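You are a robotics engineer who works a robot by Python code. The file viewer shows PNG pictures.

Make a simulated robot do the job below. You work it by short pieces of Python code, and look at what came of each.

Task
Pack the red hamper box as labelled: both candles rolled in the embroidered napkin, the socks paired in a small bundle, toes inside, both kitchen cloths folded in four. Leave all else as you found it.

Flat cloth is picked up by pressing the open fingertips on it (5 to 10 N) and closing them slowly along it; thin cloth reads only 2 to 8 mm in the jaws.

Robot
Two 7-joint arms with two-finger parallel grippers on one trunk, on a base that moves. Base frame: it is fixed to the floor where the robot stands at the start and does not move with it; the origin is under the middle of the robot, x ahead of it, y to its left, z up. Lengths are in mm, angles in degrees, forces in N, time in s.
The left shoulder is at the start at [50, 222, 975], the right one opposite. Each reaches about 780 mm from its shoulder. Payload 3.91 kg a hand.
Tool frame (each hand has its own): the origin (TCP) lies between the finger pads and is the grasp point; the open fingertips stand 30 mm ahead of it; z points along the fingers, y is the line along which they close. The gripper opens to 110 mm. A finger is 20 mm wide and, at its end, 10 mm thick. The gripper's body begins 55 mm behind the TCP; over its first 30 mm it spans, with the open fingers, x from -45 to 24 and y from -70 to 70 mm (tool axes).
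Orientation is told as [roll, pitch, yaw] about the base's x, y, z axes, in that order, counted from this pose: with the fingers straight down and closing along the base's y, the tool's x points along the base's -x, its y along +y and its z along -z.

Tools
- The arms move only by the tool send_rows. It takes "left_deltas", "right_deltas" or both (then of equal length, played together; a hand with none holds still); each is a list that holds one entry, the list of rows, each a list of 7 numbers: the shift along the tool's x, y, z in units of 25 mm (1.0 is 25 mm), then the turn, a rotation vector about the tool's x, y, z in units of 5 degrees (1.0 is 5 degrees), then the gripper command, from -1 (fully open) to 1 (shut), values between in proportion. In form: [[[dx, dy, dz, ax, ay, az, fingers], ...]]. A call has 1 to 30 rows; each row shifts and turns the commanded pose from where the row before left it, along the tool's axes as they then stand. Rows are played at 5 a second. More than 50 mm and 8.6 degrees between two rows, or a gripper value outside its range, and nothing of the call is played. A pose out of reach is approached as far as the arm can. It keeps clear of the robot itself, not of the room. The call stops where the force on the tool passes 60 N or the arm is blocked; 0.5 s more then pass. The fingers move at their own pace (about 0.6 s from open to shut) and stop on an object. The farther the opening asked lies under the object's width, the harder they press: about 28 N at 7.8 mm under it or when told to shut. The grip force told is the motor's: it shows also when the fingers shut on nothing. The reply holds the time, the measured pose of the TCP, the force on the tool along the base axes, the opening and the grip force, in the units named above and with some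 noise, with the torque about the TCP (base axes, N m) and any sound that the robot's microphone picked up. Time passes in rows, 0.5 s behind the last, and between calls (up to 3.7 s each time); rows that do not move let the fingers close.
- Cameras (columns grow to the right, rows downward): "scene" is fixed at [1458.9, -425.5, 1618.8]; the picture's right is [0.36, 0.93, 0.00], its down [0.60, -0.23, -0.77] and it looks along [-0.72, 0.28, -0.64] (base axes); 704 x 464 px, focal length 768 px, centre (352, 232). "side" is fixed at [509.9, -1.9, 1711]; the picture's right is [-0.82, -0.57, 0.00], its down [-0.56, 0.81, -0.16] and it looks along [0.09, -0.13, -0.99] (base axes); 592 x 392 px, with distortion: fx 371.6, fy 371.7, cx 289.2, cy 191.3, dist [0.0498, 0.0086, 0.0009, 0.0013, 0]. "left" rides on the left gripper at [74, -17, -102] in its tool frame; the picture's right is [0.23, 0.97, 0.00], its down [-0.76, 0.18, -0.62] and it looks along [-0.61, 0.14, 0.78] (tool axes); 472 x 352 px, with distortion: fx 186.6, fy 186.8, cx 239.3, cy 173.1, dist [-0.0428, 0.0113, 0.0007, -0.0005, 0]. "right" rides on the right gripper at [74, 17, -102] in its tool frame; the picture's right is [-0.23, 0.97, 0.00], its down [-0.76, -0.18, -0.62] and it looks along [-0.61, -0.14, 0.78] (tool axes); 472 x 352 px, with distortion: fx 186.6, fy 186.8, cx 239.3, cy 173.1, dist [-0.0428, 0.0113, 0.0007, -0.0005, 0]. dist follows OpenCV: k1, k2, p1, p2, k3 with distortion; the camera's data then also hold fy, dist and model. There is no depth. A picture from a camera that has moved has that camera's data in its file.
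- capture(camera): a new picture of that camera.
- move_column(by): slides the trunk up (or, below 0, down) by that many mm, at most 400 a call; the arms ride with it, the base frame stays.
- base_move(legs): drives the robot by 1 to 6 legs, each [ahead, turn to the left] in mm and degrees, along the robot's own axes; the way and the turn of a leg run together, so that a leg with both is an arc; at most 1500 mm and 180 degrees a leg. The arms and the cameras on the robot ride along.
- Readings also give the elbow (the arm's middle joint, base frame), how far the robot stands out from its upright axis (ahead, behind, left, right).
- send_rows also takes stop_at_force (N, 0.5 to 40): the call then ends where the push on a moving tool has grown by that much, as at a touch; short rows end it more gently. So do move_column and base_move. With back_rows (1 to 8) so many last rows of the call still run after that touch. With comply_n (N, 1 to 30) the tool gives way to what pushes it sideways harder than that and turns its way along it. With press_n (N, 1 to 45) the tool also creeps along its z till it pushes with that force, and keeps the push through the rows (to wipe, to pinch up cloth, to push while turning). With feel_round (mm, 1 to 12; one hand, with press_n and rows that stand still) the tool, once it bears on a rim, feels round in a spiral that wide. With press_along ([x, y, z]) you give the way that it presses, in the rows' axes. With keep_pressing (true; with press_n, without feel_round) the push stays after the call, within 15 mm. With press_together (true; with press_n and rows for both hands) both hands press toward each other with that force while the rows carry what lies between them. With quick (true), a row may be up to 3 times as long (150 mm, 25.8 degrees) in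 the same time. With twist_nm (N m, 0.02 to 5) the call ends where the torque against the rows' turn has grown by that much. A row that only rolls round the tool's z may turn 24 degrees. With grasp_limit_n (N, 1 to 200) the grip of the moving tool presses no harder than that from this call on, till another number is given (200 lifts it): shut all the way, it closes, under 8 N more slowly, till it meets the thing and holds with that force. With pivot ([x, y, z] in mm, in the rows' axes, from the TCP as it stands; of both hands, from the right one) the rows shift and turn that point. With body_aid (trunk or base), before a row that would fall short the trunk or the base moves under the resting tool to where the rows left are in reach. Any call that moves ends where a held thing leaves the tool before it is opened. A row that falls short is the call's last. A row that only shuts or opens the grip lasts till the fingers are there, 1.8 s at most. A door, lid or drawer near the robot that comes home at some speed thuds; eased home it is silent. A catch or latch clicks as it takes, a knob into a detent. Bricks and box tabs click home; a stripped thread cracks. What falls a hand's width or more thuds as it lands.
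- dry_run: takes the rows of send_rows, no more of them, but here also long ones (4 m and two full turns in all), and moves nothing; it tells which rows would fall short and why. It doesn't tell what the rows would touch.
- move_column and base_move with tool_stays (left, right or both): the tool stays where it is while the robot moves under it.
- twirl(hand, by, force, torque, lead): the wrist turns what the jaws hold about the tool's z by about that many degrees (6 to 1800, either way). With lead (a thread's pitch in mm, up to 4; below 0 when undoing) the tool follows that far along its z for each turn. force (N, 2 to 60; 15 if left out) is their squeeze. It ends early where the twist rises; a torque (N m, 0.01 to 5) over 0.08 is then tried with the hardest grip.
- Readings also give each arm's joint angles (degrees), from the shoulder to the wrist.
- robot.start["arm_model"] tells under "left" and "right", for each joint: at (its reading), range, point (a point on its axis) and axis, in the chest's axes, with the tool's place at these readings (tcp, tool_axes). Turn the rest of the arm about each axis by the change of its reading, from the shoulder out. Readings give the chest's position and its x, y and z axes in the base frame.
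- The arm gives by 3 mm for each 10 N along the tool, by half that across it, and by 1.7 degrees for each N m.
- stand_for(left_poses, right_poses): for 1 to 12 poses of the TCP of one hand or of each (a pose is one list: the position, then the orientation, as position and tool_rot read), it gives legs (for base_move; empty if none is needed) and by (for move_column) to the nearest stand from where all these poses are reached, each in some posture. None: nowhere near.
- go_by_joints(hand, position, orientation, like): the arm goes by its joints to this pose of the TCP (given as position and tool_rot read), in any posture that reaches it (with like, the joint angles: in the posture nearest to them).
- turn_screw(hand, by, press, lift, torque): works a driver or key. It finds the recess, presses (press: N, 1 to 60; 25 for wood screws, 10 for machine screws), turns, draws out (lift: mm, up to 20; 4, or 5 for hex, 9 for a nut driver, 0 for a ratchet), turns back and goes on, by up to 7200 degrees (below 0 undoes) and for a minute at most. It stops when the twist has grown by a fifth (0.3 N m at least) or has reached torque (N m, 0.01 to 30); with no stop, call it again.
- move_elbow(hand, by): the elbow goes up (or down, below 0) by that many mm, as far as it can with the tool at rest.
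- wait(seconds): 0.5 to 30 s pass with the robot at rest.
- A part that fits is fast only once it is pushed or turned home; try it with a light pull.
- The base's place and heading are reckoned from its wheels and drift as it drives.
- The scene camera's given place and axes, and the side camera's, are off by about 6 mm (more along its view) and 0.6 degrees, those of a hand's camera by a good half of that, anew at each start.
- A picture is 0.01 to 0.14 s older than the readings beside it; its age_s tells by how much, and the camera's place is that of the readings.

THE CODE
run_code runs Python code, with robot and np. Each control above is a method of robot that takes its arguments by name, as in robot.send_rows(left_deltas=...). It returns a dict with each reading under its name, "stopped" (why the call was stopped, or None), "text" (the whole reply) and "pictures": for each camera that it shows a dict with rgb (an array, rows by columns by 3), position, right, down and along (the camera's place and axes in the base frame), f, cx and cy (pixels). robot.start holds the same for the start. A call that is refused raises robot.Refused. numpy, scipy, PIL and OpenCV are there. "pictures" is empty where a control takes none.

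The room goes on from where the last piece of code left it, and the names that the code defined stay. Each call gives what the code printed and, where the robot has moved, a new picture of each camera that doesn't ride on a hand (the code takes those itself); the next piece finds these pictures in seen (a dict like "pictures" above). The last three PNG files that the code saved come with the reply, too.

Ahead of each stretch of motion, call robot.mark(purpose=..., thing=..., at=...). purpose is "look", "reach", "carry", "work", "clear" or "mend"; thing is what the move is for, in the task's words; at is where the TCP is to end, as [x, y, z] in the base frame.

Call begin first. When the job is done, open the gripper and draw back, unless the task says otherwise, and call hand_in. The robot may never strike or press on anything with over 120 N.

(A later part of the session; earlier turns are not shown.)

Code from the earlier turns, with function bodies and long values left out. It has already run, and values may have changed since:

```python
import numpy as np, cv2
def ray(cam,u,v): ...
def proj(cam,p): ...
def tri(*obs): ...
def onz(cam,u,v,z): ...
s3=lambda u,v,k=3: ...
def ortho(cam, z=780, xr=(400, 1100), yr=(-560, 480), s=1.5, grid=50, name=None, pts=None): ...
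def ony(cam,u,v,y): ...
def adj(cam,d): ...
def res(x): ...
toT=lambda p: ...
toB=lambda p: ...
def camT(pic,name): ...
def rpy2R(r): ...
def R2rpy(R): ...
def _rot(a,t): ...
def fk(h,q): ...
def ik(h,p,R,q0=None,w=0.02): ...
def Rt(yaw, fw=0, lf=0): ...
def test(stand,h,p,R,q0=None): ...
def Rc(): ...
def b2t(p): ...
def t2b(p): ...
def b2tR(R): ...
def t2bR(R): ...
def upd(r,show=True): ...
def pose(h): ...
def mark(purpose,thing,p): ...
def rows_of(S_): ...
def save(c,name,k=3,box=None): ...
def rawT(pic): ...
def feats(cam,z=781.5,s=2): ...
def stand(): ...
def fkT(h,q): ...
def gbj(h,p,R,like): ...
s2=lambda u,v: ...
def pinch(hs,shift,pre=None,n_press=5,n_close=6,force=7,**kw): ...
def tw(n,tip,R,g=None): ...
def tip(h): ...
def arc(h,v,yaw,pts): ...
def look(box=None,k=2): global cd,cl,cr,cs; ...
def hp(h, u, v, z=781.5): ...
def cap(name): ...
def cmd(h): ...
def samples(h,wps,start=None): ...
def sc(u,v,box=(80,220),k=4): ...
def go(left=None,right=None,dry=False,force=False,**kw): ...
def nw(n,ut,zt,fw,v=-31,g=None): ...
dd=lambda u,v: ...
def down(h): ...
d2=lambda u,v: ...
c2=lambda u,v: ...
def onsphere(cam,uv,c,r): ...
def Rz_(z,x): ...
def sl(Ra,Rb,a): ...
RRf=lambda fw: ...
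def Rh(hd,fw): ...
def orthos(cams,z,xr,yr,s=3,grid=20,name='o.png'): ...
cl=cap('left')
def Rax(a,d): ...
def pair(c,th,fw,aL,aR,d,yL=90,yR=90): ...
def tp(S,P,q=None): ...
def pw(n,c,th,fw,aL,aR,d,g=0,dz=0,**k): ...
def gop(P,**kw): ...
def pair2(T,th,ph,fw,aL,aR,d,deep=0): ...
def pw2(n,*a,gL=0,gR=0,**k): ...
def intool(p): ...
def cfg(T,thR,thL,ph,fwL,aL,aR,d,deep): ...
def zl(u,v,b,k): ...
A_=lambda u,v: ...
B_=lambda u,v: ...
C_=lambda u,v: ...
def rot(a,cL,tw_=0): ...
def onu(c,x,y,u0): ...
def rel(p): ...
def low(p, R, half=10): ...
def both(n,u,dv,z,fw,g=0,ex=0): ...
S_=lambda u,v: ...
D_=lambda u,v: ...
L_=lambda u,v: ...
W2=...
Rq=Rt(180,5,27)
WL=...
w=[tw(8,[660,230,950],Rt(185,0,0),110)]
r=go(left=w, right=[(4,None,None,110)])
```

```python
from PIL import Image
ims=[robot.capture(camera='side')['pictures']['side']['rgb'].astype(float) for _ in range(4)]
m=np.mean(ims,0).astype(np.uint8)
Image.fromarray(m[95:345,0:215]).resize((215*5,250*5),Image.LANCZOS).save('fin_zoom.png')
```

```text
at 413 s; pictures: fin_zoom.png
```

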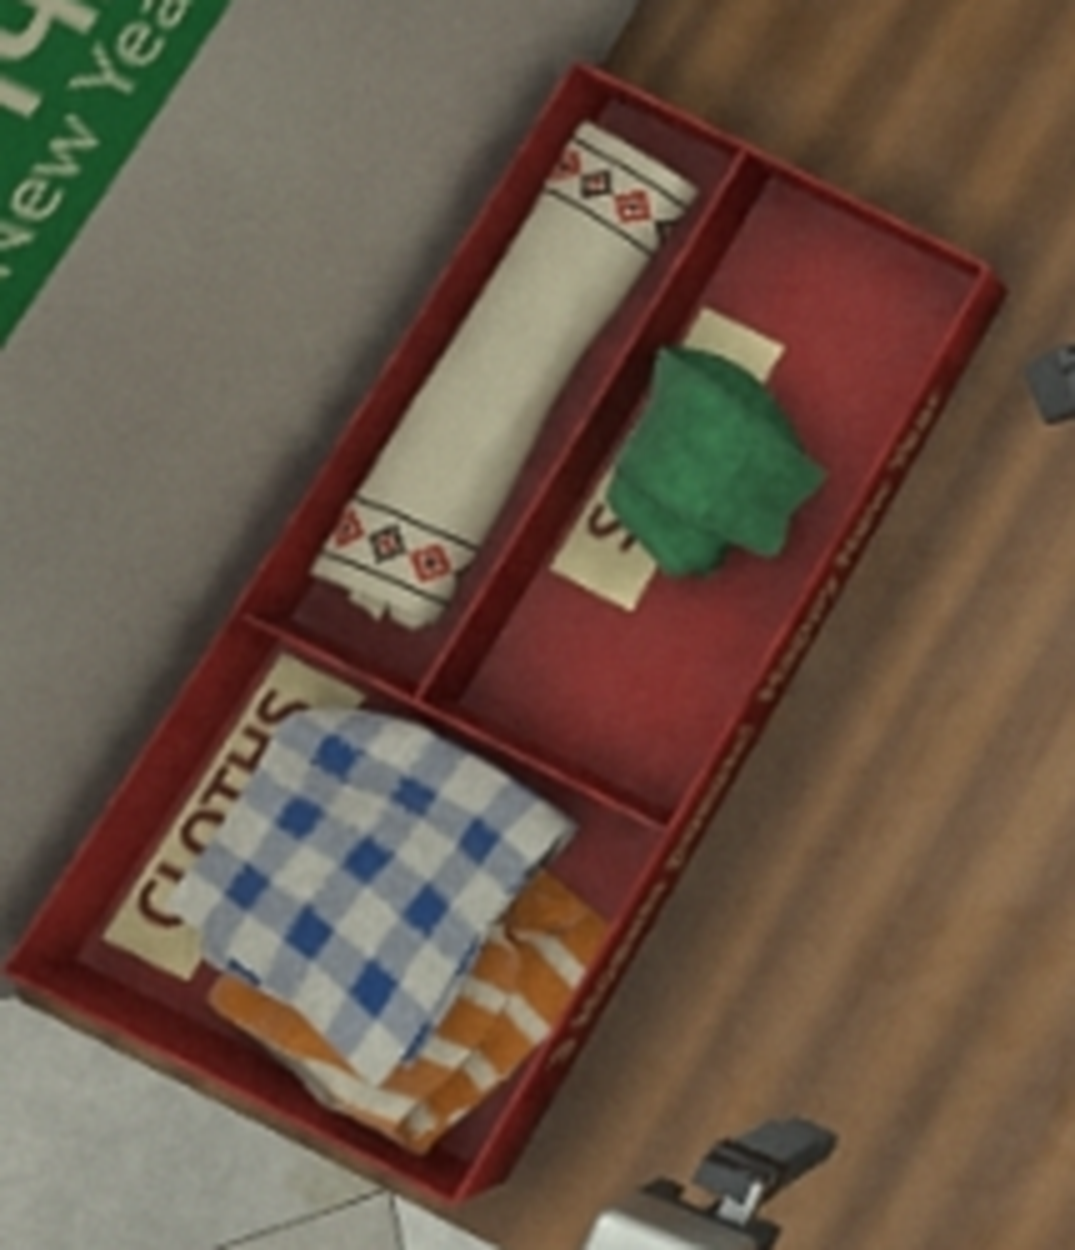

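Request:
hand_in()

```text
Handed in.
```

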